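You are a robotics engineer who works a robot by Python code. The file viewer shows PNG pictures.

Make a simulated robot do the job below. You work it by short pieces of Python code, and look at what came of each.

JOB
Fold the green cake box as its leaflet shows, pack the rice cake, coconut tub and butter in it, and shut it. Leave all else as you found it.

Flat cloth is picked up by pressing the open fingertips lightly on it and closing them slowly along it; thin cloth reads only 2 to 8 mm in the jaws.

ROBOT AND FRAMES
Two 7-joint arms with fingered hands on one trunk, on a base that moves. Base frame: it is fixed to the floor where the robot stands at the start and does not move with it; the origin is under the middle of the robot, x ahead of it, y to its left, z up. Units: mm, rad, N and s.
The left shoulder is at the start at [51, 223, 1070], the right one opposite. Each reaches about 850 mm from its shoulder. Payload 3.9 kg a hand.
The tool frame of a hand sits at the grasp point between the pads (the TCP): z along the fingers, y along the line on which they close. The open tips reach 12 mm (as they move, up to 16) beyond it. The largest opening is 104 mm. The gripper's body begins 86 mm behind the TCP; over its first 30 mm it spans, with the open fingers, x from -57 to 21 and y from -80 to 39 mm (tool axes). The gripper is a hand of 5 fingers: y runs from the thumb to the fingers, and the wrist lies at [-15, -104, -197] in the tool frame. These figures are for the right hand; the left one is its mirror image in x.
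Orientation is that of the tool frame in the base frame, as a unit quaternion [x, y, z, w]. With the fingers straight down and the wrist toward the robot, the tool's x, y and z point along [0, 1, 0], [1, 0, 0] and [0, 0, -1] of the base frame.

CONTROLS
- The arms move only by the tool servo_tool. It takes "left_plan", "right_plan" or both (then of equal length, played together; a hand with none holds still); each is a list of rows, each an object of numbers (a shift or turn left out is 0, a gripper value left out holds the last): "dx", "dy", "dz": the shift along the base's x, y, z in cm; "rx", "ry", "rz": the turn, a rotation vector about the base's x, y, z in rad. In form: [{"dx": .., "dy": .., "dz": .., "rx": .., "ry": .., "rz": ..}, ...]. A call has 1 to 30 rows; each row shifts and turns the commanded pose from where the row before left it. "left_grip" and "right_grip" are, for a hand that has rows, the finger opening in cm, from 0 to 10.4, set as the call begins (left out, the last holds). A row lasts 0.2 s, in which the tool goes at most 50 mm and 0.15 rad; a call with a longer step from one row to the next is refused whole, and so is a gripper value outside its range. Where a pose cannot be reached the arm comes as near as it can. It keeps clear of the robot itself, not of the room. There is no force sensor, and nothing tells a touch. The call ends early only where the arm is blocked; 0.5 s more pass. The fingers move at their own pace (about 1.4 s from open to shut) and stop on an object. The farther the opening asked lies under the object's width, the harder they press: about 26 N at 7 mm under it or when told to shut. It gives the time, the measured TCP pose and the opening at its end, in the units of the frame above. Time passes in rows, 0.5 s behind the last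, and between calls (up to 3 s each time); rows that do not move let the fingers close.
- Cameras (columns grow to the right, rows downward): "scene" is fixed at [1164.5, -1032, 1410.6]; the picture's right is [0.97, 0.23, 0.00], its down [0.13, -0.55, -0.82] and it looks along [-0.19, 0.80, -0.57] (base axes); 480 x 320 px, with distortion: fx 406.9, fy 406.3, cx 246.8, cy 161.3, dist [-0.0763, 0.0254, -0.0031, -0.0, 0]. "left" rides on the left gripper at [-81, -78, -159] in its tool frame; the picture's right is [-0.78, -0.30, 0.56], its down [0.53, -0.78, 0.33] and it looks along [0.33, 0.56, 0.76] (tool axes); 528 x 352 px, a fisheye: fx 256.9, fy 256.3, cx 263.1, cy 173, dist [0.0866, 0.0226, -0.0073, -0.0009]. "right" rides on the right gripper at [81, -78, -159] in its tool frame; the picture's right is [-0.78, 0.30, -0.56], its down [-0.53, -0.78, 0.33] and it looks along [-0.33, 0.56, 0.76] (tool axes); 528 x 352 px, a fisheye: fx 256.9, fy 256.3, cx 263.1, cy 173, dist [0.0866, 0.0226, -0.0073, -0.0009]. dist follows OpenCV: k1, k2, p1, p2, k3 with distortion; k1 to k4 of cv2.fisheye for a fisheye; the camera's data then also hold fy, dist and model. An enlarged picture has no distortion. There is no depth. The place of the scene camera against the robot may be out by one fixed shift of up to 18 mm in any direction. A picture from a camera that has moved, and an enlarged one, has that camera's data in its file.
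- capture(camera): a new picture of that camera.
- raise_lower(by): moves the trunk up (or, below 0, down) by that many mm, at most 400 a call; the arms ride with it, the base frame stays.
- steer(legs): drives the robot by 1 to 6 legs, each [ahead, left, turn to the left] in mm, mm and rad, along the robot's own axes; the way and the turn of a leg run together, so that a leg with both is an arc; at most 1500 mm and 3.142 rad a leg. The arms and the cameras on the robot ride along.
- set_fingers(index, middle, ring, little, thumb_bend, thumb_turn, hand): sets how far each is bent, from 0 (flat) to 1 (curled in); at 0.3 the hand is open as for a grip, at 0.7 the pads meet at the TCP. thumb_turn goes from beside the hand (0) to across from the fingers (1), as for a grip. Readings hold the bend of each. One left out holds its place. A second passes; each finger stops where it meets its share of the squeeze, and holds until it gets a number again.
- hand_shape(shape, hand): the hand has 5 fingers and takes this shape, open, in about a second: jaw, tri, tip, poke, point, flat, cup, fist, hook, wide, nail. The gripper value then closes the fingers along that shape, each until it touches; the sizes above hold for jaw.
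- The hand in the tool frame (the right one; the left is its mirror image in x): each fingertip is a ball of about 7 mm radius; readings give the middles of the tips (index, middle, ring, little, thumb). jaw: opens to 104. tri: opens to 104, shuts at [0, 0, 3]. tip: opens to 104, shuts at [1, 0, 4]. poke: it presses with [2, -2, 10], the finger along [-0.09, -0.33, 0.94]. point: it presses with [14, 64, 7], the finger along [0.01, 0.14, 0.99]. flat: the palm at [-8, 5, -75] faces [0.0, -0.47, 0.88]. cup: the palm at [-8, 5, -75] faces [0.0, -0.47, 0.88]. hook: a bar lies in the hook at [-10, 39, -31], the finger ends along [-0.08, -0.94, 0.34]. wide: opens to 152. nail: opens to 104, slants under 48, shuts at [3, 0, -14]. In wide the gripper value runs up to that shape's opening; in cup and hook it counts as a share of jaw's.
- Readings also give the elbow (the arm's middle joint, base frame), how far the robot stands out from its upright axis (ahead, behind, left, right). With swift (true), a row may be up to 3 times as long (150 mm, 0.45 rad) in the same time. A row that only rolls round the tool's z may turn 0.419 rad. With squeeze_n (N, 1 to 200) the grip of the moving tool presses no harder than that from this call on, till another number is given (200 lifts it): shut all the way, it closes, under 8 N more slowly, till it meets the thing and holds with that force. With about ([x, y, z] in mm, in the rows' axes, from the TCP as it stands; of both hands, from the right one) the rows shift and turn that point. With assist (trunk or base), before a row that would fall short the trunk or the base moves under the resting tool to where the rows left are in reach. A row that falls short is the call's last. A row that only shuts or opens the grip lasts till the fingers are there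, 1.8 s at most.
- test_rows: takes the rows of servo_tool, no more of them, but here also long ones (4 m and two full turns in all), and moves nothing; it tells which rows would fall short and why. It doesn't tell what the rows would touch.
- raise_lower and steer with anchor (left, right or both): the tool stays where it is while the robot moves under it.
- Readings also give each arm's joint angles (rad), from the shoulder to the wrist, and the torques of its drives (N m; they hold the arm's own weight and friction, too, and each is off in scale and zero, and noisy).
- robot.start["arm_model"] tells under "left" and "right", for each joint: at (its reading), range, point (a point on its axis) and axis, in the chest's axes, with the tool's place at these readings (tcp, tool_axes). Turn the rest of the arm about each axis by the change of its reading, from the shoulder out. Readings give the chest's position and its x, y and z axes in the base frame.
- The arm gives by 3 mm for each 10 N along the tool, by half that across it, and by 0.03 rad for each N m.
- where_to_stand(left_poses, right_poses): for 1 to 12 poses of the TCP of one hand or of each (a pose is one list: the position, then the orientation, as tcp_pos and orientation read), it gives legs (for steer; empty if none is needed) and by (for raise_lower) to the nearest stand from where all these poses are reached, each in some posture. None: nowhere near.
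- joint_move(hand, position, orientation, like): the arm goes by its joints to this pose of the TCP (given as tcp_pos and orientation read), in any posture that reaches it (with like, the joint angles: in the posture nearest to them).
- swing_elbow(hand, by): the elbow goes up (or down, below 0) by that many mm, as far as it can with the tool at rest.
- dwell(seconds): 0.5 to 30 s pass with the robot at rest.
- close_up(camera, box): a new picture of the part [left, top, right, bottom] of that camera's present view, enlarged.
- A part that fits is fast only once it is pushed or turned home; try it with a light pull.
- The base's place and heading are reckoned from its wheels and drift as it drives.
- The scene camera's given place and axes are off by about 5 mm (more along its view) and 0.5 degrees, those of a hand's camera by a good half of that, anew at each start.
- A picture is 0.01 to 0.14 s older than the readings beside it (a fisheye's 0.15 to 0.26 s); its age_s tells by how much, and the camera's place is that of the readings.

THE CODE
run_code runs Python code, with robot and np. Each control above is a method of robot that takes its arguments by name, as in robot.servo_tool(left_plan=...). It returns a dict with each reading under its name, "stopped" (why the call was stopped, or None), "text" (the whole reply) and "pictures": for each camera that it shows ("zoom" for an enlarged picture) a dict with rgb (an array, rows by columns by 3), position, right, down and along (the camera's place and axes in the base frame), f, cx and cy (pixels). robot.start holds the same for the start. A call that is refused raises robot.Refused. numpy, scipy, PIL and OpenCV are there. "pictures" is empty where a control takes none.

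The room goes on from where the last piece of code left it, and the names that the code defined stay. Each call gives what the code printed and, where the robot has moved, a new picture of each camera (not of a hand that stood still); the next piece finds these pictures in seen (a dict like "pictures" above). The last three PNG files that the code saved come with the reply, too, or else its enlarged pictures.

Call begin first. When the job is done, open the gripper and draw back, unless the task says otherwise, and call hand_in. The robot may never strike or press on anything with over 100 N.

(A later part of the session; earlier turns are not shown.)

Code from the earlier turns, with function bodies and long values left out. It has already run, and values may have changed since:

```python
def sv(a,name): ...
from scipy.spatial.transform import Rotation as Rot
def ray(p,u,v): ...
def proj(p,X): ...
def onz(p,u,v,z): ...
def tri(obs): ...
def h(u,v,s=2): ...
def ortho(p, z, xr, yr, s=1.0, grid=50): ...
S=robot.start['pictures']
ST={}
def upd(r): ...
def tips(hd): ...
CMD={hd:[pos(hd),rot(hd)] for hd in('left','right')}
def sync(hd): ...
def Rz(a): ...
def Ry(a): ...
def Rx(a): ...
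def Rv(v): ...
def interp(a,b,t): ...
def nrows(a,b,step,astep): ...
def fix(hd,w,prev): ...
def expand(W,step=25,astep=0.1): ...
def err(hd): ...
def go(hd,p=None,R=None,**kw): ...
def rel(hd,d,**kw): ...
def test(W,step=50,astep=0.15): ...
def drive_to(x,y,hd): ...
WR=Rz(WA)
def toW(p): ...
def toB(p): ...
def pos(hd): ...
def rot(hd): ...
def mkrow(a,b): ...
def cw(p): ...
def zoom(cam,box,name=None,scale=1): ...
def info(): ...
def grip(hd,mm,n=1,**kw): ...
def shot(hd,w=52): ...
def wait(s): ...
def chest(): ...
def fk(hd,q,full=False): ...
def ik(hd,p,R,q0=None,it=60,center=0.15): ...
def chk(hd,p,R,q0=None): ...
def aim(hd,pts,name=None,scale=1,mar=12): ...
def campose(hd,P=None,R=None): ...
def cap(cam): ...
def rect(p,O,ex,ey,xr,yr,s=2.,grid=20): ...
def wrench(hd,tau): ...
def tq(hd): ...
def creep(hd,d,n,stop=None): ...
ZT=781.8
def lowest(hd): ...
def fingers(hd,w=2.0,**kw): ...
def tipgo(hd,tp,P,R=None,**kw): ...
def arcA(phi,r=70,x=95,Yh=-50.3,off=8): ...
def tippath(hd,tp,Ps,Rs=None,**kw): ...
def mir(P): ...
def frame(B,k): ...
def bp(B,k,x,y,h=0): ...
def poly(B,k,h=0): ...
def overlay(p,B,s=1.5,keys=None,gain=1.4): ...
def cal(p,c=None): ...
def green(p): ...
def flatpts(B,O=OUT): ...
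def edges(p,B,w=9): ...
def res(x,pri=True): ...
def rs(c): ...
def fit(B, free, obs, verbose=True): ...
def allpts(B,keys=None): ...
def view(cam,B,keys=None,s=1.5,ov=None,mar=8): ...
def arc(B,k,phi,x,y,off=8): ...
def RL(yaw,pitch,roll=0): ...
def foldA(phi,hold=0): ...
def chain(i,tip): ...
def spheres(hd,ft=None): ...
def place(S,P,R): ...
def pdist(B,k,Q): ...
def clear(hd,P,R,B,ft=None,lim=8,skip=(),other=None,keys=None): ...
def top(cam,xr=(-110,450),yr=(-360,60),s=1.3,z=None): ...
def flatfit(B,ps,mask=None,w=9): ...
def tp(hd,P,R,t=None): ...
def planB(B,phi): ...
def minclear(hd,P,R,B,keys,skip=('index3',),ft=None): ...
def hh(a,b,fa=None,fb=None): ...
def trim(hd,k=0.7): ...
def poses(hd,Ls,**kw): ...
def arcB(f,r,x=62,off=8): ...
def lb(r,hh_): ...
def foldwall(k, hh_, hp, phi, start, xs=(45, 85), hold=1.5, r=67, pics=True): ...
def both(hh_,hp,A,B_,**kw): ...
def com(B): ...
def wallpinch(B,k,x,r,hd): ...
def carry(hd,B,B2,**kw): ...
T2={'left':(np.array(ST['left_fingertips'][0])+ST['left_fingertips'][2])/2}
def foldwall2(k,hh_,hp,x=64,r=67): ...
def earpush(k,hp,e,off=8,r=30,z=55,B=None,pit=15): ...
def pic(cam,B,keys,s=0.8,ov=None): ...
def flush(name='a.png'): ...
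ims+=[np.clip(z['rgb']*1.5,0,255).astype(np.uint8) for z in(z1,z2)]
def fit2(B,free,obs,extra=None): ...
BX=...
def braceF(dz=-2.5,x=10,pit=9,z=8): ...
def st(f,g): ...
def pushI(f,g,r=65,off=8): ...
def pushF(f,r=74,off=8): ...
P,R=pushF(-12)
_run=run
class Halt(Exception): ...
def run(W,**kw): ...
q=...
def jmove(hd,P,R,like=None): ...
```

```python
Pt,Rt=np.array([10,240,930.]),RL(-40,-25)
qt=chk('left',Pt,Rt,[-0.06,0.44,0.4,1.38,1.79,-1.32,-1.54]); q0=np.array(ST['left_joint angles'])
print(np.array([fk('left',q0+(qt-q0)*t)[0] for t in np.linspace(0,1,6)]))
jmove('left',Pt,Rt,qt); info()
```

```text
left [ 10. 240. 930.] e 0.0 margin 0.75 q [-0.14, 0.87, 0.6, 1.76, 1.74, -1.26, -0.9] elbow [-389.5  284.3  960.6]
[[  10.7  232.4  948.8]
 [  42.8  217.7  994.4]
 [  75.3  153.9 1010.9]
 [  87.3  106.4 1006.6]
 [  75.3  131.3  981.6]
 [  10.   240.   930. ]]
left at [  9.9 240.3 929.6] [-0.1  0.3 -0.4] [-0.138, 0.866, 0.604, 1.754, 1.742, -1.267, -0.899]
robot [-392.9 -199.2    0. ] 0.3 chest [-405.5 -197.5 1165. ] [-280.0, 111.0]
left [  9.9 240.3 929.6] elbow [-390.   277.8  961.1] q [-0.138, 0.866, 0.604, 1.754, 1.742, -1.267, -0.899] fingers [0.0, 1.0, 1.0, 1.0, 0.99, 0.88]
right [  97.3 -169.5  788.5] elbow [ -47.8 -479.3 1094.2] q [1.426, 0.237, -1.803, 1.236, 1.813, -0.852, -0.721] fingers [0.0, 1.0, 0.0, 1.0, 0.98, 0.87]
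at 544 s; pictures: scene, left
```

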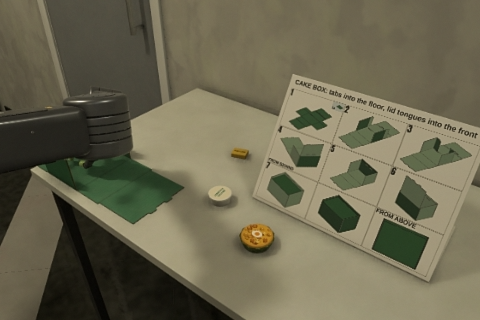

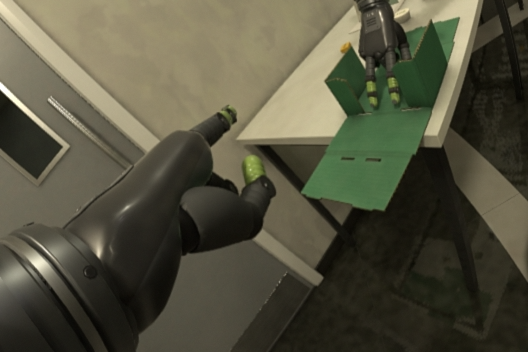

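```python
go('left',P+[-60,160,0],R,quiet=True); go('left',P+[-30,70,-5],R); trim('left'); go('left',P,R,step=15); trim('left')
print(tips('left')[0],tips('right')[[0,2]]); info()
```

```text
left at [ 39.1 131.4 672.8] err [-0.4  1.   1. ] deg [ 0.1  0.1 -0.1]
left at [ 71.2  60.4 675.6] err [ 1.7  0.  -1.2] deg [ 0.1  0.1 -0.1]
[105.6  15.9 759. ] [[ 83.9 -71.3 798. ]
 [128.7 -69.4 797.1]]
robot [-392.9 -199.2    0. ] 0.3 chest [-407.7 -200.  1172.6] [-288.0, 104.0]
left [ 71.2  60.4 675.6] elbow [-346.7   95.9  851.1] q [0.052, 0.202, 0.319, 1.227, 1.688, -1.052, -1.766] fingers [0.0, 1.0, 1.0, 1.0, 0.99, 0.88]
right [  97.5 -169.7  788.4] elbow [ -51.9 -476.5 1099.2] q [1.405, 0.225, -1.805, 1.211, 1.815, -0.846, -0.738] fingers [0.0, 1.0, 0.0, 1.0, 0.98, 0.87]
at 550 s; pictures: scene, left
```

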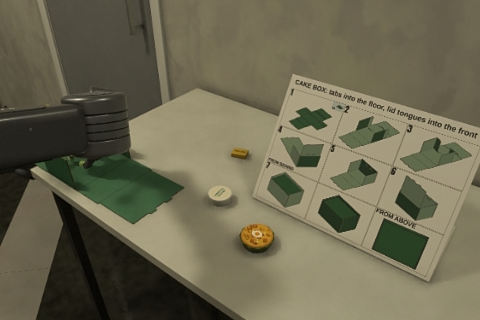

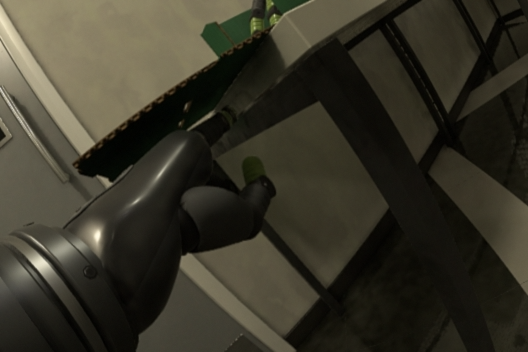

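```python
tl=tq('left'); tr=tq('right')
go('right',*braceF(-3,x=9),step=5,quiet=True)
poses('left',[pushF(f) for f in(0,10,20,30,42,54,66,78,88,95)],step=10,astep=0.08)
print(tips('left')[0],tips('right')[[0,2]],wrench('left',tq('left')-tl),wrench('right',tq('right')-tr))
z1=pic('right',st(90,0),['floor','eA','eB','front'],1.1)
wait(2)
poses('left',[pushF(f,off=o) for f,o in((80,8),(65,10),(50,16),(45,30))],step=10,quiet=True)
go('right',*braceF(5,x=12),step=5,quiet=True)
z2=pic('right',st(60,0),['floor','eA','eB','front','inner'],1.1); flush()
```

```text
left at [106.5  46.8 841.7] err [-0.7  1.5  0.5] deg [ 0.4 -0.1  0.2]
[104.2 -47.9 853. ] [[ 88.5 -68.2 788.8]
 [133.4 -63.8 790. ]] [-15.2   1.9  -7.5] [ 1.5 -4.2  2.6]
at 563 s; pictures: scene, right, left, a.png
```

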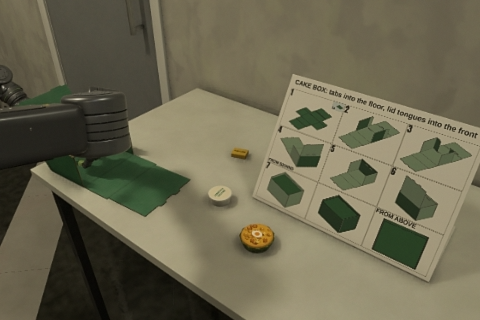

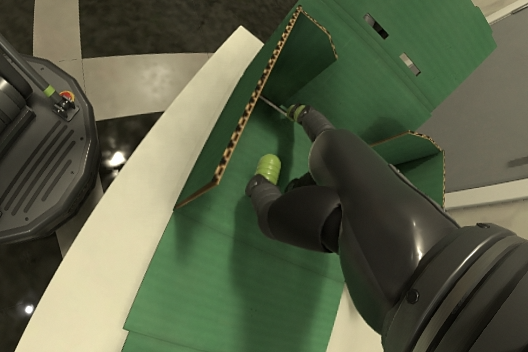

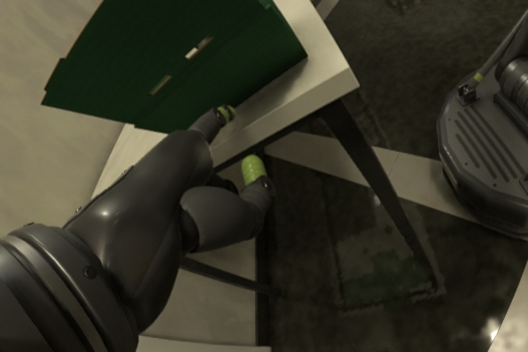

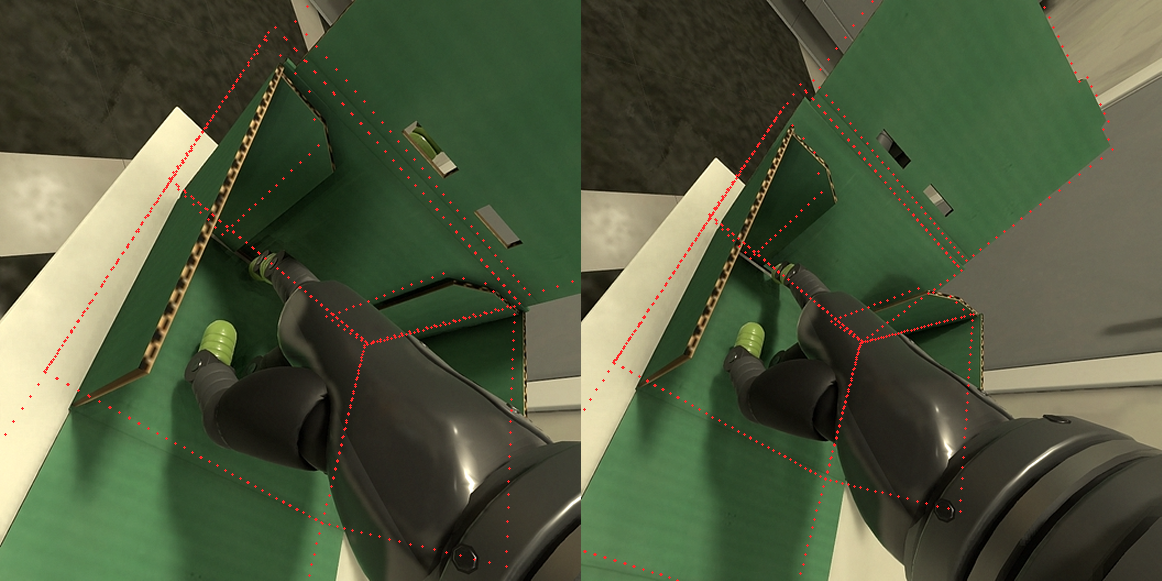

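```python
o=581
BX.update(front=57,strip=0,inner=0)
BX=fit2(BX,['x','y','th','front','inner','A','B'],[(z2,1.1,'B',3,-176.3,791-o,129),(z2,1.1,'B',127,-176.3,689-o,356),(z2,1.1,'floor',127,-85.5,638-o,388),(z2,1.1,'A',3,176.3,979-o,314),(z2,1.1,'front',-92,-86.7,804-o,97),(z2,1.1,'inner',-186.5,79.5,1112-o,149),(z2,1.1,'eB',-38,-163,836-o,203),(z2,1.1,'eA',-38,163,918-o,291)])
z2=pic('scene',BX,['floor','back','lid','B'],1.5); z3=pic('left',BX,['front','inner'],1.0); flush()
```

```text
{'x': 115.0, 'y': -55.6, 'th': -85.4, 'A': 94.3, 'eA': 95.1, 'B': 87.4, 'eB': 99.8, 'front': 53.8, 'strip': 0, 'inner': 11.9} res [1.6 0.7 0.4 2.1 0.5 0.1 2.3 0.9]
at 563 s; pictures: a.png
```

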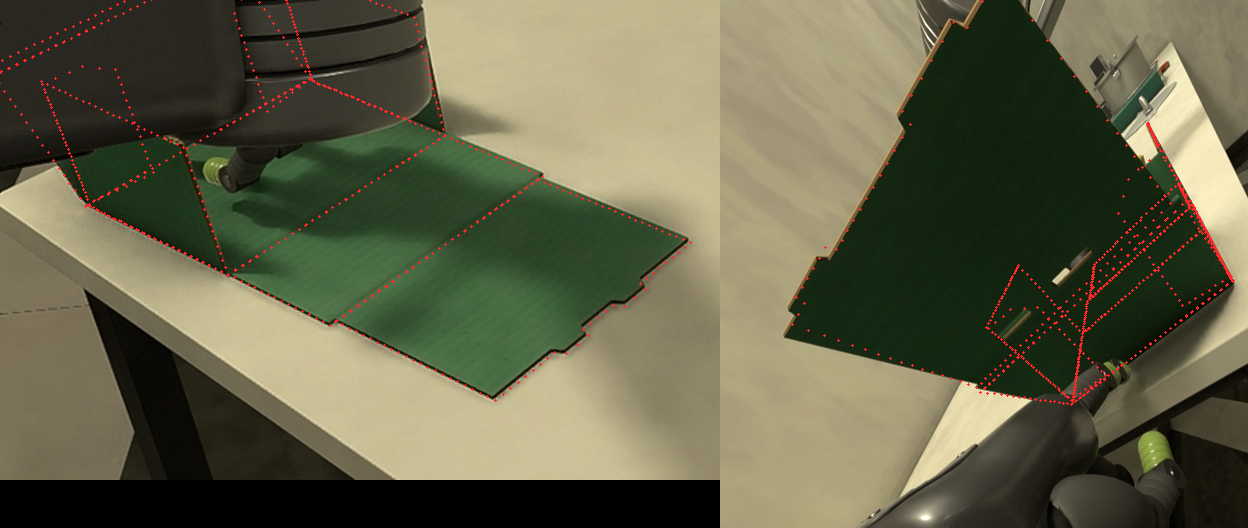

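```python
BX['A']=92.5
def pushI(f,g,r=62,off=8,y=0): return tp('left',bp(st(f,g),'inner',-98-r,y,-off),RL(BX['th']+3,np.interp(f+g,[60,120,190],[-5,10,28])))
rel('left',[0,75,0],quiet=True)
H=pushI(54,12,off=45); print(clear('left',*H,BX)); go('left',*H); trim('left')
go('right',*braceF(6,x=11),step=6); trim('right')
tl=tq('left'); tr=tq('right')
go('right',*braceF(-3,x=9),step=5,quiet=True)
poses('left',[pushI(54,12,off=10)]+[pushI(f,g) for f,g in((65,18),(76,25),(87,33),(92,45),(92,58),(92,70),(92,80))],step=10,astep=0.08)
print(tips('left')[0],tips('right')[[0,2]],wrench('left',tq('left')-tl),wrench('right',tq('right')-tr))
z1=pic('right',st(90,78),['floor','eA','eB','front','inner'],1.1); z2=pic('left',st(90,78),['front','inner','A','B'],1.1); flush()
```

```text
[]
left at [103.9 162.3 870.7] err [-0.7 -0.7  0.3] deg [-0.1 -0.2  0.4]
right at [ 113.6 -166.2  788. ] err [ 0.4 -0.  -0.1] deg [-0.   0.1 -0.2]
left at [118.7 -23.7 912.8] err [-0.8  0.1  1.3] deg [-0.3 -0.  -0.2]
[ 112.9 -126.8  900.1] [[ 92.3 -66.4 789.7]
 [135.2 -54.4 796.7]] [-8.8  6.7 -0. ] [-0.5 -1.6 -0.8]
at 573 s; pictures: scene, right, left, a.png
```

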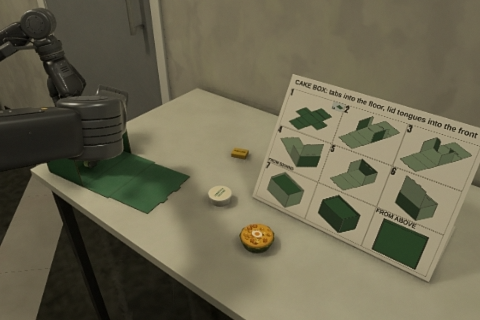

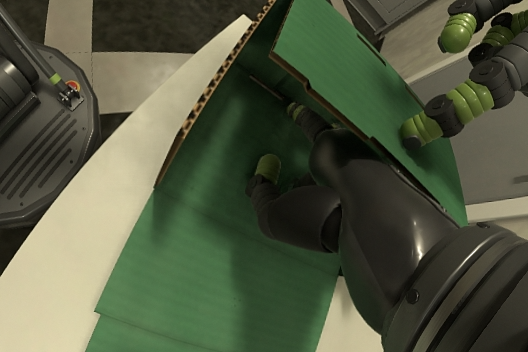

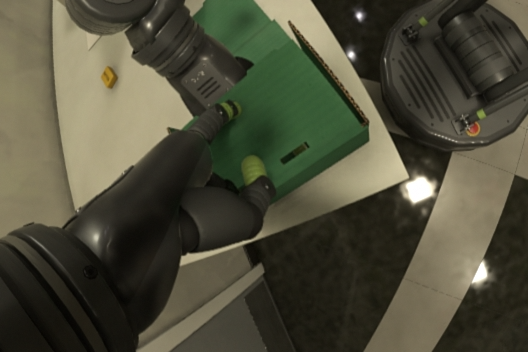

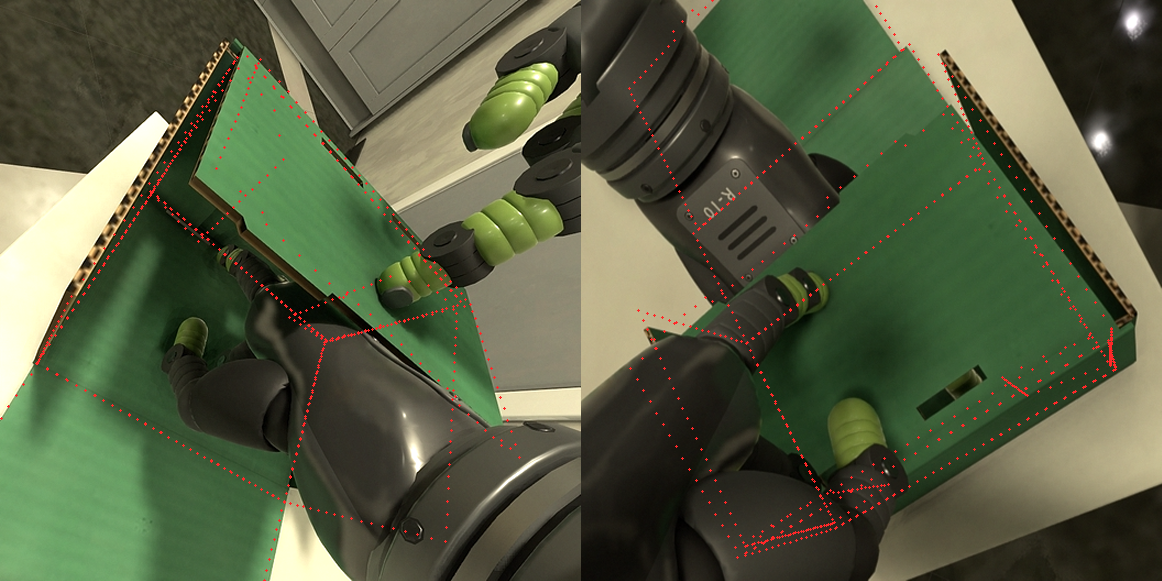

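```python
P,R=CMD['right']
ex=frame(BX,'floor')[0][:,0]
run({'right':[(P+ex*10+[0,0,5],R),(P+ex*120+[0,0,10],R)]},step=20)
poses('left',[pushI(92,86),pushI(92,93)],step=6)
def pullI(g,r=72,off=8,f=90): return tp('right',bp(st(f,g),'inner',-98-r,0,-off),RL(BX['th']+180,np.interp(g,[90,140,180],[22,16,12])),T2['right'])
run({'right':[(P+ex*130+[0,0,70],R),pullI(80,r=85,off=25)]},step=25); trim('right')
z1=pic('right',st(90,92),['floor','front','inner','A','B'],1.2); z2=pic('left',st(90,92),['front','inner','A','B'],1.2); flush()
print(tips('left')[0],tips('right')[[0,2]])
```

```text
right at [ 123.7 -283.9  789.2] err [ 1.  -0.1  0.1] deg [-0.   0.1  0.2]
left at [119.7 -27.7 903.6] err [-0.1 -0.1  0.8] deg [-0.3 -0.1 -0.4]
right at [ 119.4 -238.9  933.4] err [ 0.5 -1.3  0.8] deg [0.2 0.  0.4]
[ 124.9 -119.2  879.9] [[  99.8 -141.9  920.6]
 [ 143.6 -136.2  919.3]]
at 578 s; pictures: scene, right, left, a.png
```

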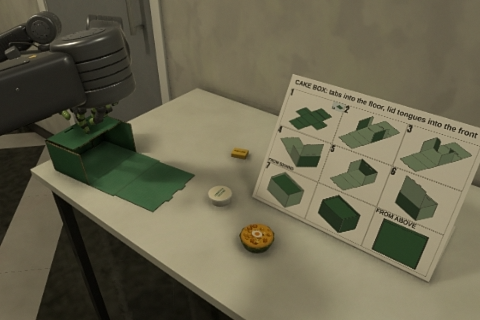

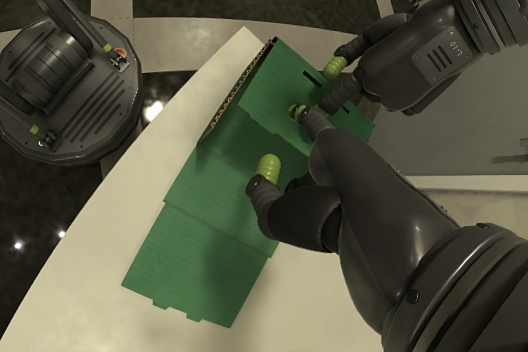

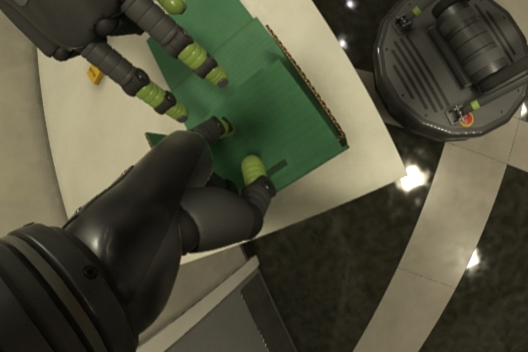

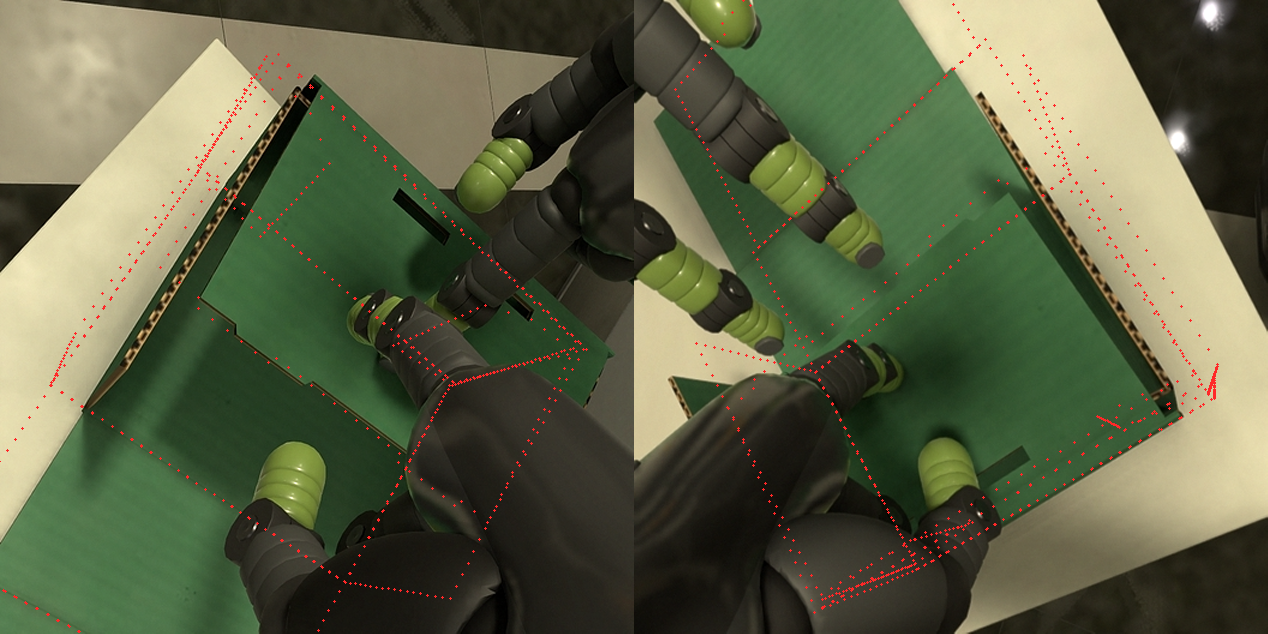

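```python
o=634
BX.update(front=87,strip=47,inner=50)
BX=fit2(BX,['x','y','th','front','inner','B'],[(z1,1.2,'B',3,-176.3,298,88),(z1,1.2,'B',127,-176.3,123,366),(z1,1.2,'floor',127,-85.5,85,410),(z1,1.2,'front',-92,-86.7,315,76),(z1,1.2,'inner',-186.5,-79.5,200,297),(z1,1.2,'front',-92,86.7,612,355),(z1,1.2,'inner',-189.5,-31.5,303,385),
(z2,1.2,'B',127,-176.3,981-o,94),(z2,1.2,'B',3,-176.3,1166-o,392),(z2,1.2,'inner',-186.5,-79.5,1007-o,194),(z2,1.2,'A',127,176.3,671-o,378),(z2,1.2,'front',-92,-86.7,1181-o,416),(z2,1.2,'back',211,-85,952-o,69,1),(z2,1.2,'back',211,85,656-o,120,1)])
R_,t_=frame(BX,'inner'); print((tips('left')[0]-t_)@R_)
print(test({'right':[pullI(96,r=74,f=88),pullI(100,r=74,f=88)]})['text'][:200])
def stopF(off=8,z=62): return tp('left',bp(st(90,0),'front',-z,0,-off),RL(BX['th']+3,10))
for g in(100,125,150,180): print(g,clear('right',*pullI(g,r=66),st(90,g),skip=('index3','ring3'),other=stopF()))
print(clear('left',*stopF(),st(90,100),skip=('index3',)))
```

```text
{'x': 129.3, 'y': -52.0, 'th': -84.0, 'A': 92.5, 'eA': 95.1, 'B': 87.8, 'eB': 99.8, 'front': 88.5, 'strip': 47, 'inner': 48.7} res [ 0.2  0.5  0.6  1.7  0.5  0.7  1.1  1.   1.8  1.5  1.5  2.5  0.8 83.9]
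[-162.2  -11.4   -5.7]
every row is in reach
right fingertips at the last pose, as now bent (base frame): [[600.0, -255.0, 877.0], [687.0, -263.0, 944.0], [613.0, -213.0, 875.0], [695.0, -237.0, 954.0], [654.0, -281.0, 902.
100 []
125 []
150 []
180 []
[]
at 580 s; pictures: scene, left
```

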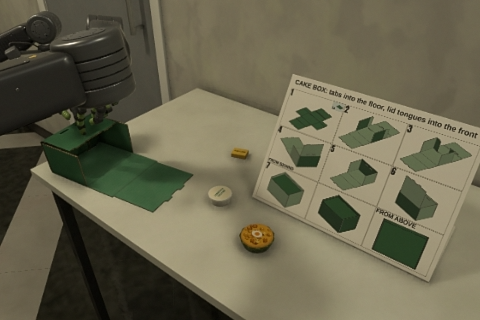

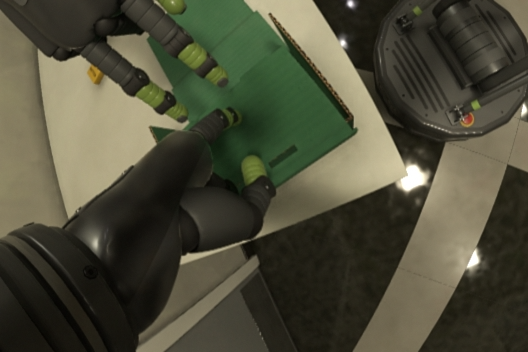

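```python
def track(B,cams=('scene',),keys=('back','lid'),mask=lambda O:O[:,0]>128):
    zs_=[view(c,B,list(keys),1,mar=14)[0] for c in cams]
    B=flatfit(B,zs_,mask,w=20); B=flatfit(B,zs_,mask,w=6); return B,zs_
BX,zz=track(BX,('scene','right'))
ims+=[overlay(cal(zz[0]),BX,1.3)]; z1=pic('left',BX,['front','inner','A','B'],1.0); flush()
```

```text
{'x': 114.5, 'y': -57.0, 'th': -81.5, 'A': 92.5, 'eA': 95.1, 'B': 87.8, 'eB': 99.8, 'front': 88.5, 'strip': 47.0, 'inner': 48.7} 75 med 0.4
{'x': 114.5, 'y': -57.2, 'th': -81.5, 'A': 92.5, 'eA': 95.1, 'B': 87.8, 'eB': 99.8, 'front': 88.5, 'strip': 47.0, 'inner': 48.7} 60 med 0.3
at 580 s; pictures: a.png
```

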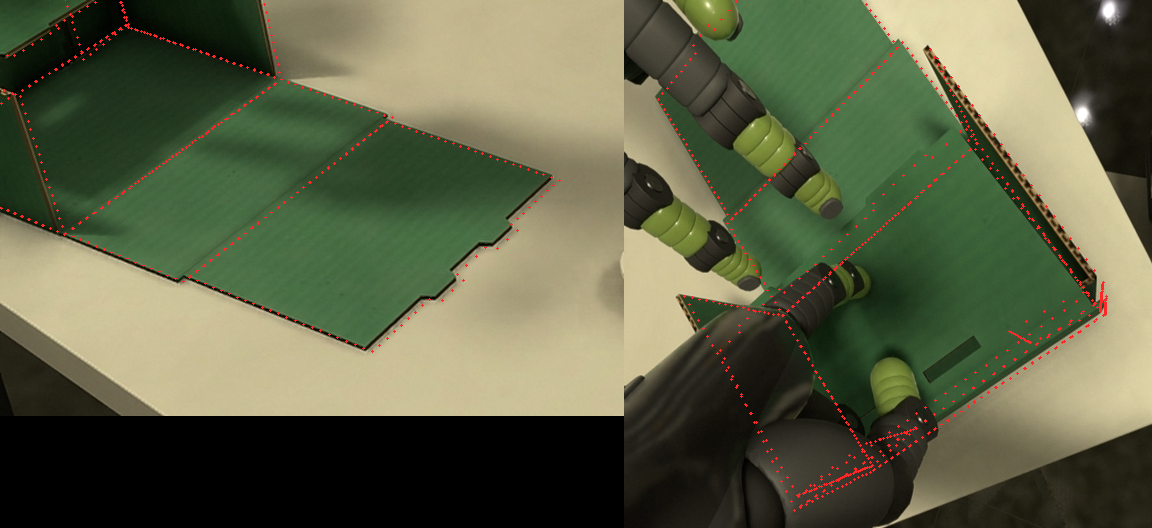

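```python
def pullI(g,r=72,off=8,f=90): return tp('right',bp(st(f,g),'inner',-98-r,0,-off),RL(BX['th']+180,np.interp(g,[90,140,180],[22,14,8])),T2['right'])
def stopF(off=8,z=62): return tp('left',bp(st(90,0),'front',-z,0,-off),RL(BX['th']+3,-4))
import io,contextlib
def qtrack(cams=('scene',)):
    global BX
    with contextlib.redirect_stdout(io.StringIO()): B,_=track(BX,cams)
    ex=frame(B,'floor')[0][:,0]; B['x']-=1.5*ex[0]; B['y']-=1.5*ex[1]
    print('box',round(B['x'],1),round(B['y'],1),B['th']); 
    if np.hypot(B['x']-BX['x'],B['y']-BX['y'])>30: raise Halt('track jump')
    BX=B
qtrack()
tr=tq('right')
poses('right',[pullI(88,r=78,off=14,f=88),pullI(96,r=74,f=88),pullI(101,r=73,f=88)],step=14,quiet=True)
P,R=CMD['left']; ex=frame(BX,'floor')[0][:,0]
poses('left',[(P+[0,0,22]-ex*8,R),(P+[0,0,25]-ex*100,R),stopF(30,75),stopF(14,62)],step=30,astep=0.14,quiet=True)
qtrack()
z1=pic('right',st(88,100),['floor','front','inner','A','B'],0.9)
gs=[104,114,124,134,144,154,163,172,180,186]
both('left','right',[stopF(np.interp(g,[104,114,186],[9,6,4]),np.interp(g,[110,170],[62,40])) for g in gs],[pullI(min(g,180),off=8-max(0,g-180)) for g in gs],step=9)
print(tips('left')[0],tips('right')[[0,2]],wrench('right',tq('right')-tr))
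z2=pic('right',st(90,180),['floor','front','inner','A','B'],0.9); z3=pic('left',st(90,180),['front','A','B'],0.9); flush()
```

```text
box 111.9 -49.4 -81.2
box 111.3 -51.2 -80.9
left at [101.9  52.7 794.3] err [-0.8  5.   2.7] deg [-1.3 -0.2 -0.1]
right at [ 118.7 -165.1  794.2] err [ 1.  -6.7  1.8] deg [ 1.3 -0.3 -0.6]
[109.1 -34.3 819.9] [[ 96.4 -70.  806.7]
 [137.3 -64.5 803.9]] [  3.8 -16.5   7.1]
at 589 s; pictures: scene, right, left, a.png
```

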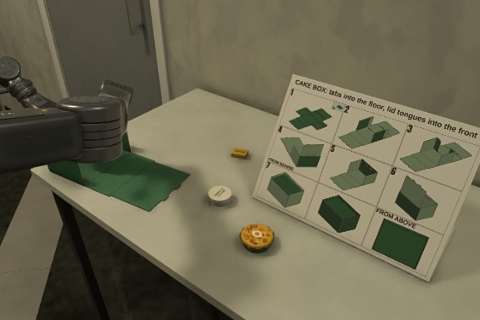

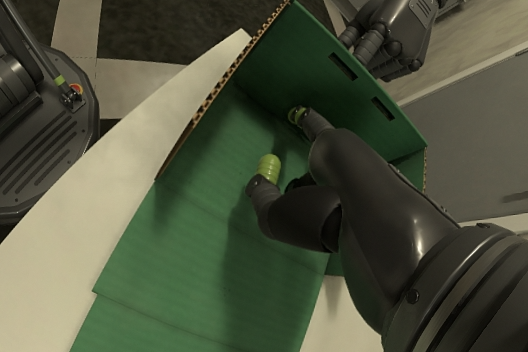

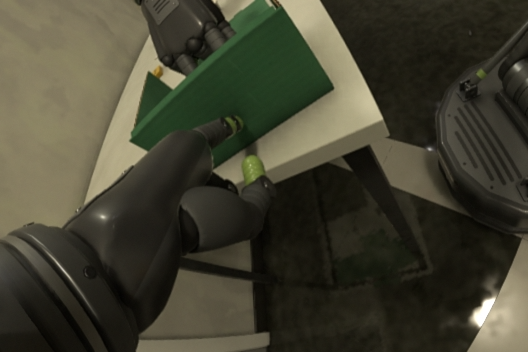

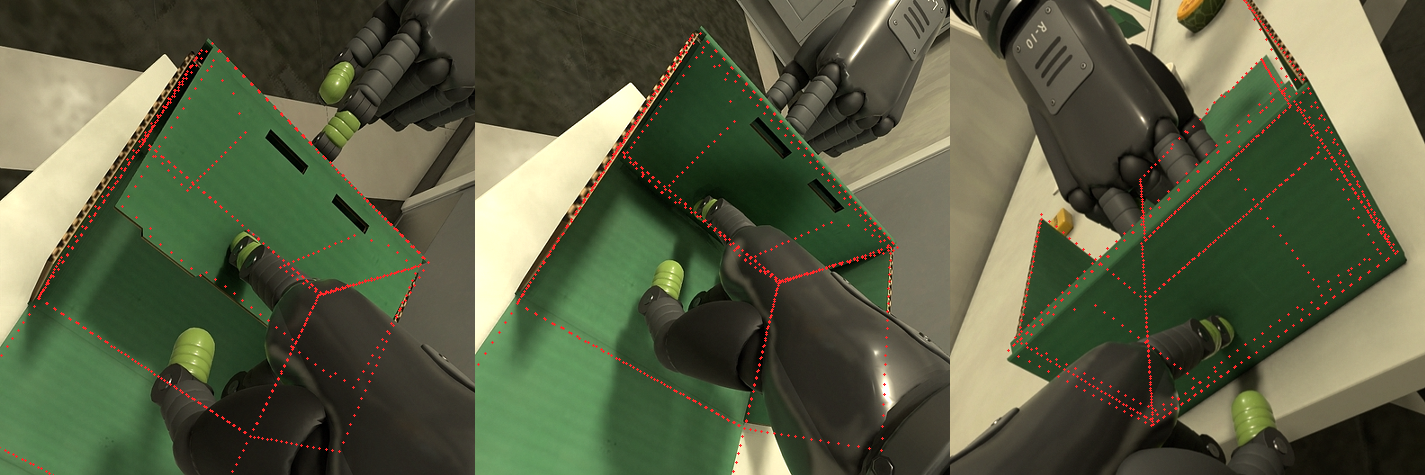

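```python
BX=st(90,172)
z1=aim('right',np.array([bp(BX,'floor',0,-88),bp(BX,'floor',35,-88),bp(BX,'floor',35,-10),bp(BX,'floor',0,-10,25)]),mar=3)
z2=aim('right',np.array([bp(BX,'floor',-5,-90,95),bp(BX,'floor',20,-90,95),bp(BX,'floor',10,-50,75)]),mar=3)
ims+=[np.clip(z['rgb']*g,0,255).astype(np.uint8) for z,g in((z1,2.6),(z2,1.6))]; flush()
print(tips('left')[0],tips('right')[[0,2]])
```

```text
[109.1 -34.3 819.9] [[ 96.4 -70.  806.7]
 [137.3 -64.5 803.9]]
at 589 s; pictures: a.png
```

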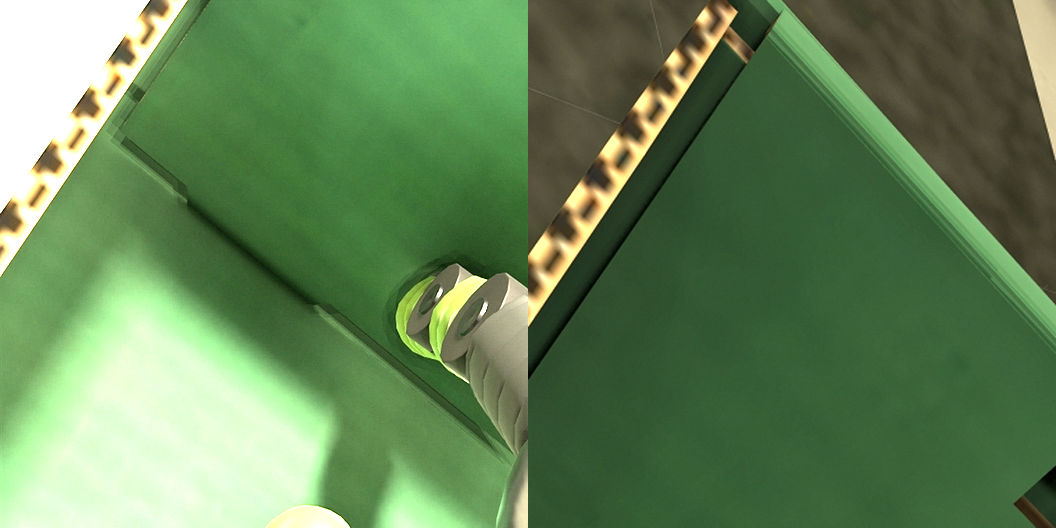

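```python
ex=frame(BX,'floor')[0][:,0]
def gap(): return (tips('right')[[0,2]]-tips('left')[0])@ex
for i in range(5):
    run({'left':[(CMD['left'][0]+ex*2+[0,0,-0.5],None)],'right':[(CMD['right'][0]-ex*2,None)]},quiet=True)
    F=wrench('right',tq('right')-tr); g=gap(); print(g,F,tips('right')[[0,2],2],tips('left')[0][2],ST['right_bend'][0],ST['left_bend'][0])
    if g.mean()<23 or np.linalg.norm(F)>38: break
z1=aim('right',np.array([bp(BX,'floor',0,-88),bp(BX,'floor',35,-88),bp(BX,'floor',35,-10),bp(BX,'floor',0,-10,25)]),mar=3)
ims+=[np.clip(z1['rgb']*2.6,0,255).astype(np.uint8)]; flush()
```

```text
[31.2 31.9] [  2.8 -12.7   6.6] [802.  800.4] 816.2302865501575 0.03 0.09
[26.4 25.5] [  3.6 -14.5   1.5] [799.7 799.9] 815.246882473164 0.02 0.06
[24.  26.1] [  4.8 -15.6   0.3] [799.5 796.7] 816.5430939094053 0.03 0.08
[26.9 25.6] [  5.4 -15.1   2.2] [795.3 797.1] 815.1361520893834 0.06 0.09
[23.8 22.9] [  8.3 -15.9   0.5] [794.6 794.4] 816.1025112569279 0.07 0.1
at 593 s; pictures: scene, right, left, a.png
```

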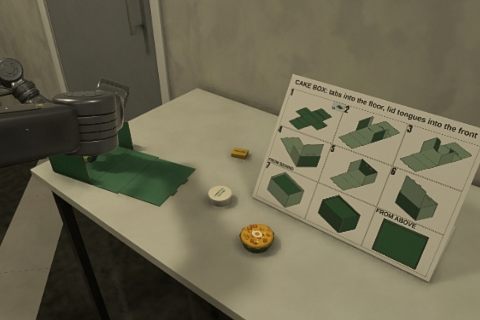

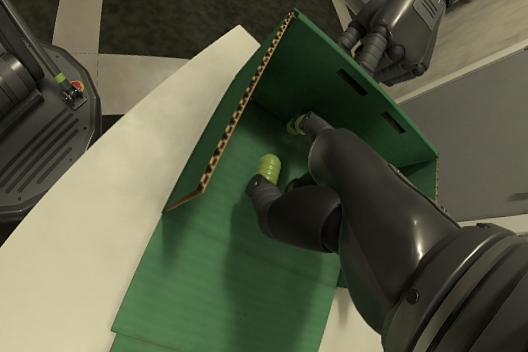

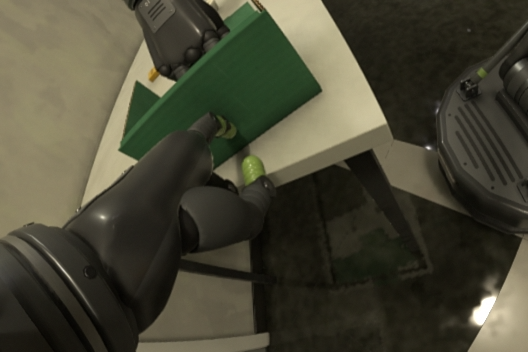

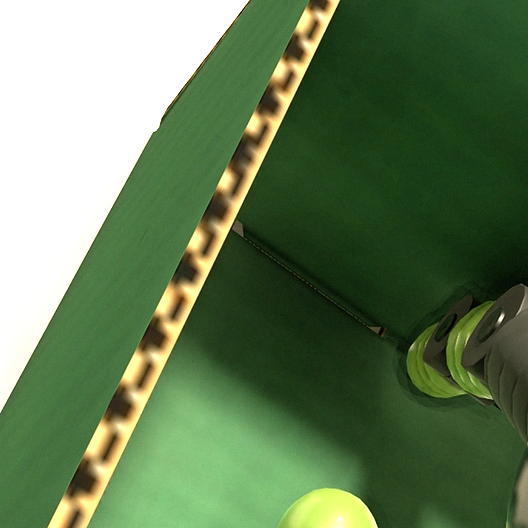

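```python
run({'left':[(CMD['left'][0]-ex*14,None),(CMD['left'][0]-ex*45+[0,0,10],None)],'right':[(CMD['right'][0]+ex*20+[0,0,3],None),(CMD['right'][0]+ex*55+[0,0,20],None)]},step=8)
rel('right',ex*25+[0,0,25],quiet=True)
BX=st(90,180); qtrack()
z1=aim('right',np.array([bp(BX,'floor',0,-88),bp(BX,'floor',25,-88),bp(BX,'floor',25,-10),bp(BX,'floor',0,-10,25)]),mar=3)
z2=aim('scene',np.array([bp(BX,'floor',0,88),bp(BX,'floor',25,88),bp(BX,'floor',25,-10),bp(BX,'floor',0,-10,25)]),mar=3)
ims+=[np.clip(z['rgb']*2.6,0,255).astype(np.uint8) for z in (z1,z2)]; flush()
```

```text
left at [ 95.9  83.1 799.5] err [-1.3  0.8  0.4] deg [-0.2  0.  -0.1]
right at [ 125.  -202.6  813.7] err [0.2 0.3 1.3] deg [ 0.   0.1 -0. ]
box 104.6 -44.4 -74.0
at 596 s; pictures: scene, right, left, a.png
```

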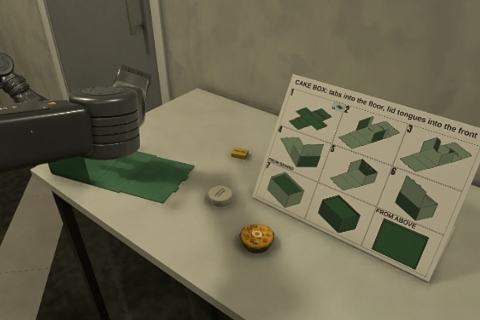

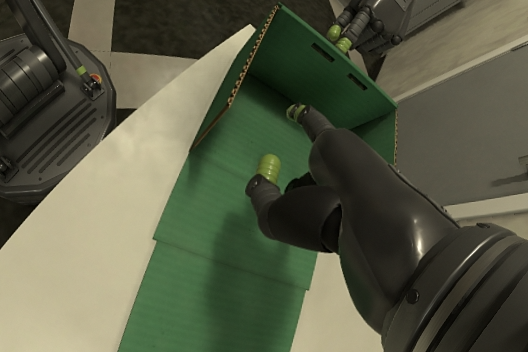

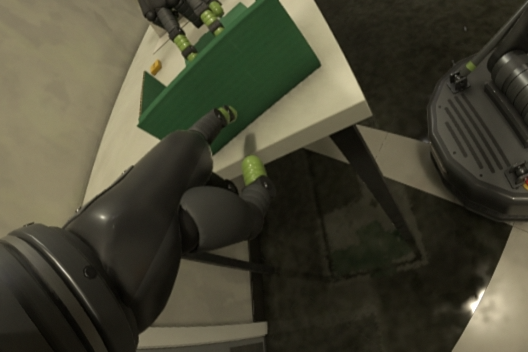

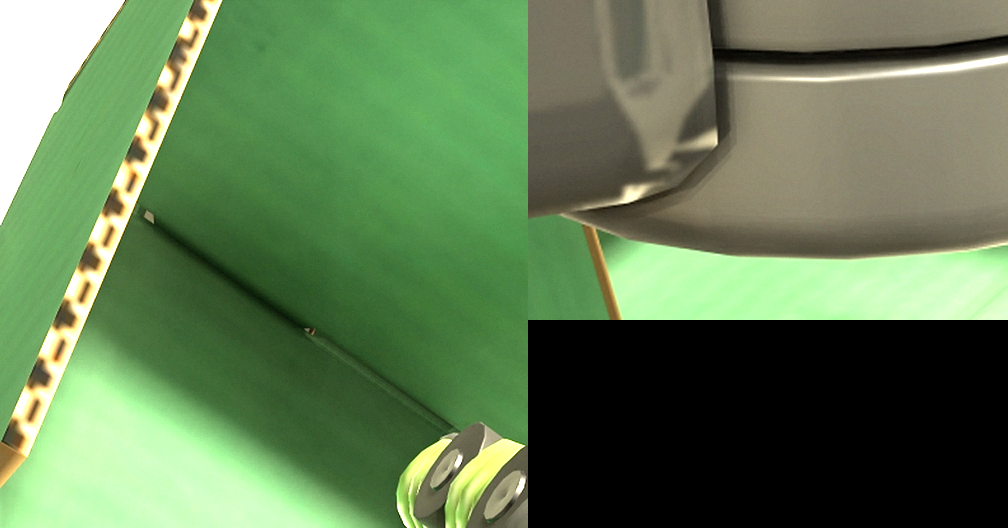

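```python
go('right',CMD['right'][0]+[0,-20,80],None,quiet=True)
go('right',[130,-300,930],RL(75,0))
qtrack(('scene','right'))
z1=aim('right',np.array([bp(BX,'floor',0,88),bp(BX,'floor',25,88),bp(BX,'floor',25,10),bp(BX,'floor',0,10,20)]),mar=3)
z2=aim('right',np.array([bp(BX,'floor',0,-88),bp(BX,'floor',25,-88),bp(BX,'floor',25,-10),bp(BX,'floor',0,-10,20)]),mar=3)
ims+=[np.clip(z['rgb']*2.4,0,255).astype(np.uint8) for z in (z2,z1)]; flush()
zr,im=view('right',BX,['floor','A','B','front'],1.3,['floor','A','B','inner']); sv(im,'b.png')
```

```text
right at [ 131.  -298.8  929.8] err [ 1.   1.2 -0.2] deg [ 0.2  0.  -0.2]
box 103.5 -46.0 -73.7
at 599 s; pictures: scene, right, a.png, b.png
```

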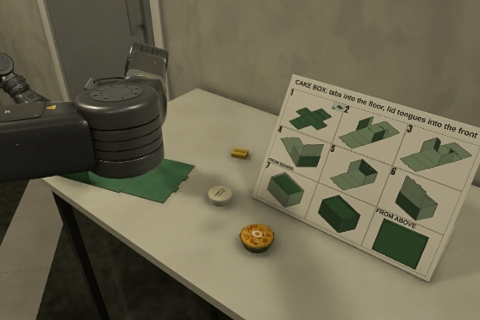

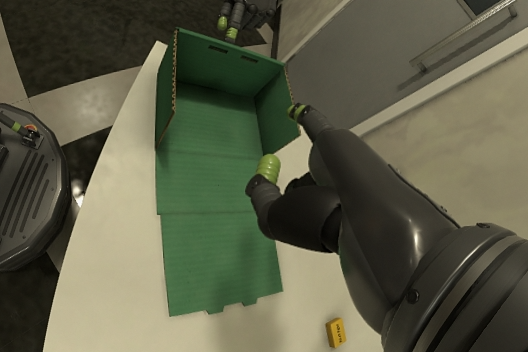

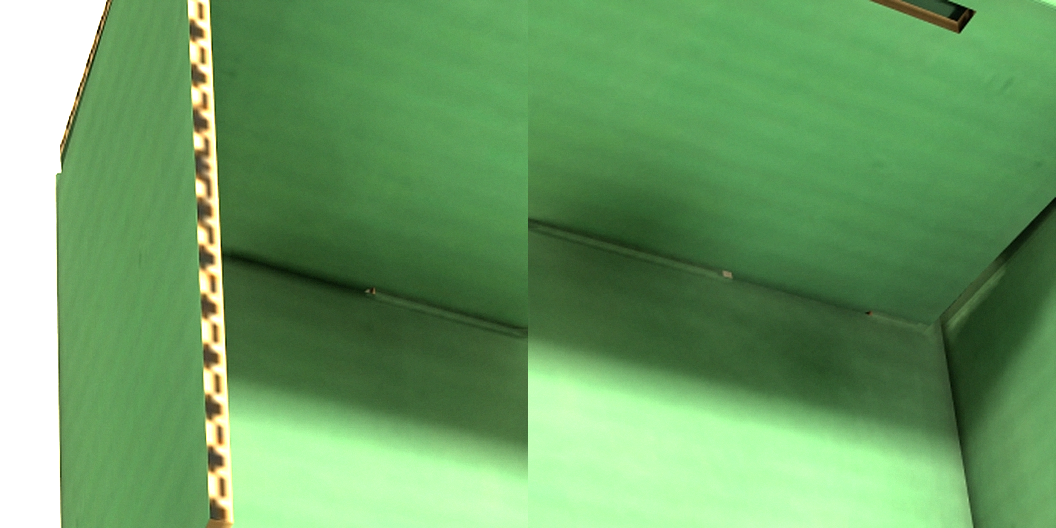

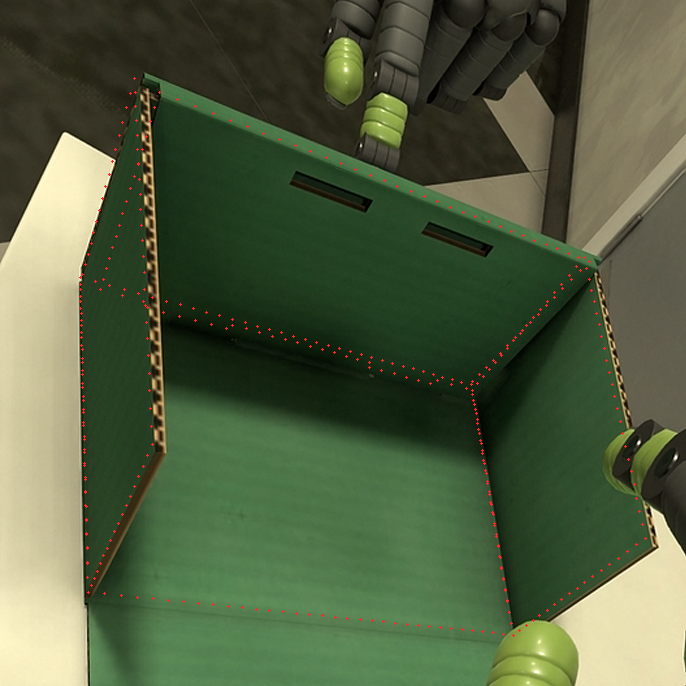

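```python
upd(robot.hand_shape(shape='jaw',hand='right'))
go('right',[110,-560,960],RL(0,-5))
wait(3)
F0={'butter':[396,-397],'tub':[220,-477],'cake':[162,-624]}
ZF={}
for k,(a,b) in F0.items():
    pts=np.array([[a+i,b+j,z] for i in(-55,55) for j in(-55,55) for z in(782,820)])
    ZF[k]=[aim('scene',pts,mar=0),aim('right',pts,mar=0)]
sv(np.vstack([np.hstack([ZF[k][0]['rgb'] for k in F0])]),'a.png'); sv(np.hstack([ZF[k][1]['rgb'] for k in F0]),'b.png')
```

```text
right at [ 109.1 -559.   957.7] err [-0.9  1.  -2.3] deg [0.1 0.2 0.1]
at 607 s; pictures: scene, right, a.png, b.png
```

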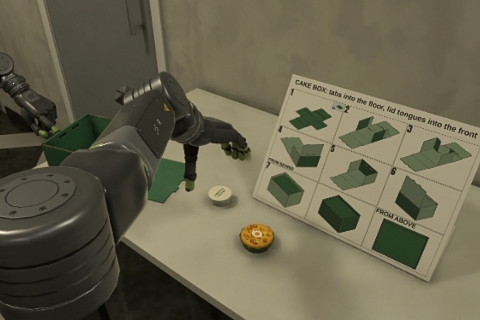

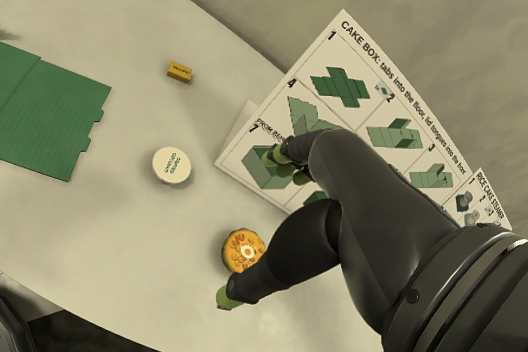

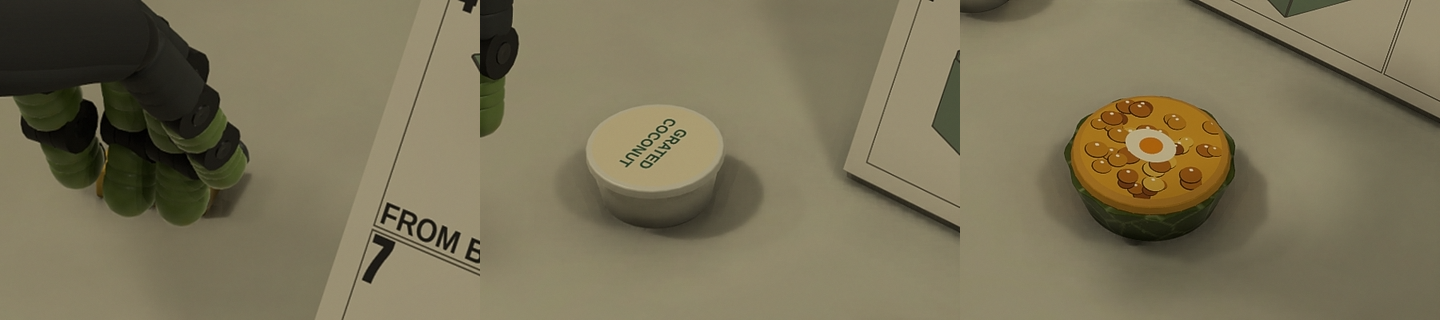

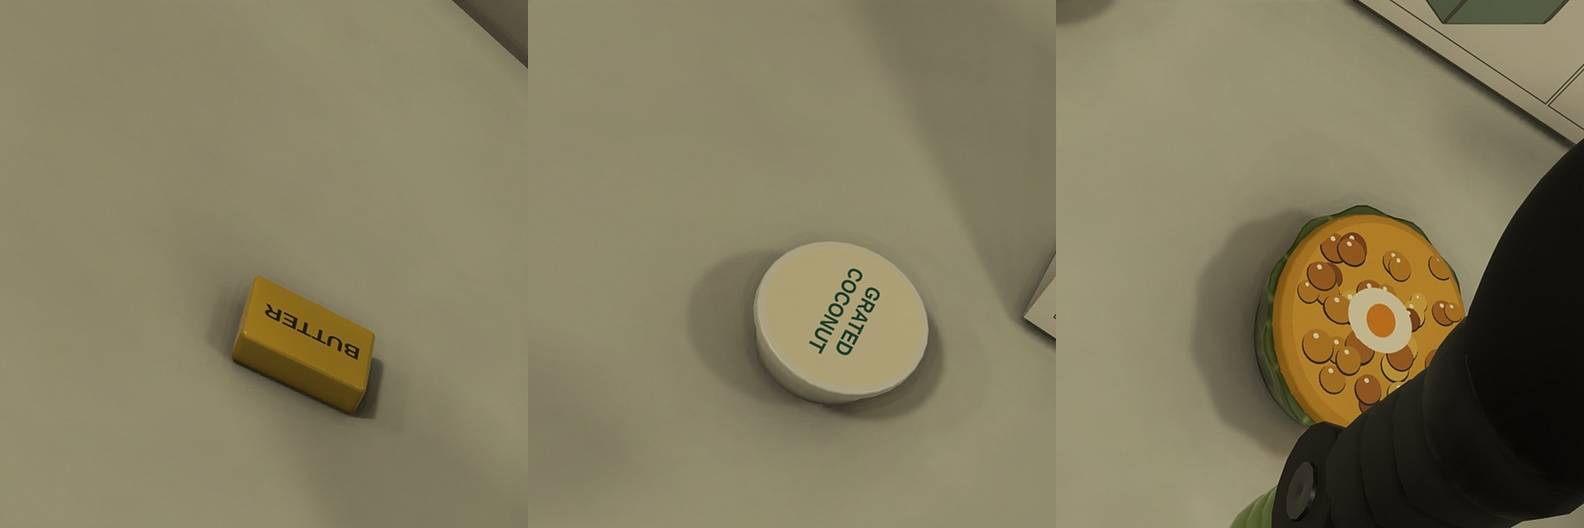

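```python
s_,r_=[cal(p) for p in ZF['tub']]; T,e=tri([(s_,175,147),(r_,313,318)]); print('tub',T,e)
print('d',np.linalg.norm(onz(s_,106,149,T[2])-onz(s_,245,146,T[2])),np.linalg.norm(onz(r_,226,312,T[2])-onz(r_,401,328,T[2])),'bottom front',onz(s_,178,227,ZT))
s_,r_=[cal(p) for p in ZF['cake']]; C,e=tri([(s_,191,146),(r_,325,319)]); print('cake',C,e)
for z in(C[2]-6,): print(onz(s_,104,157,z),onz(s_,277,152,z),np.linalg.norm(onz(s_,104,157,z)-onz(s_,277,152,z)),'bottom front',onz(s_,190,241,ZT))
r_=cal(ZF['butter'][1]); b0,b1=onz(r_,232,358,ZT),onz(r_,353,415,ZT); print(b0,b1,np.linalg.norm(b1-b0))
for z in(798,802,806): print(z,[onz(r_,*q,z)[:2].round(1).tolist() for q in[(257,276),(378,333),(364,392),(244,334)]])
s0=cal(dict(cw(S['scene']),cam='scene')); print('leaflet',onz(s0,252,196,ZT),onz(s0,429,281,ZT), tri([(s0,293,74),(cal(dict(cw(seen['right']) if False else cap('right'))),343,9)]))
```

```text
tub [ 204.3 -489.6  808.1] [0.1, 0.1]
d 54.134378118658546 54.64443559905074 bottom front [ 191.5 -500.8  781.8]
cake [ 147.2 -636.8  810.7] [1.2, 1.2]
[ 123.5 -608.   804.7] [ 169.6 -664.2  804.7] 72.61432172382513 bottom front [ 124.7 -652.   781.8]
[ 366.6 -395.7  781.8] [ 379.6 -434.5  781.8] 40.96890694713381
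798 [[387.9, -387.8], [402.9, -426.0], [374.3, -434.7], [361.9, -397.3]]
802 [[383.3, -389.0], [398.1, -426.7], [369.9, -435.3], [357.5, -398.4]]
806 [[378.6, -390.1], [393.2, -427.4], [365.4, -435.9], [353.2, -399.4]]
leaflet [ 265.9 -536.5  781.8] [ 261.4 -957.5  781.8] (array([ 403.2, -545.6, 1045.9]), [0.7, 0.7])
at 607 s; pictures: none, as the robot has not moved
```

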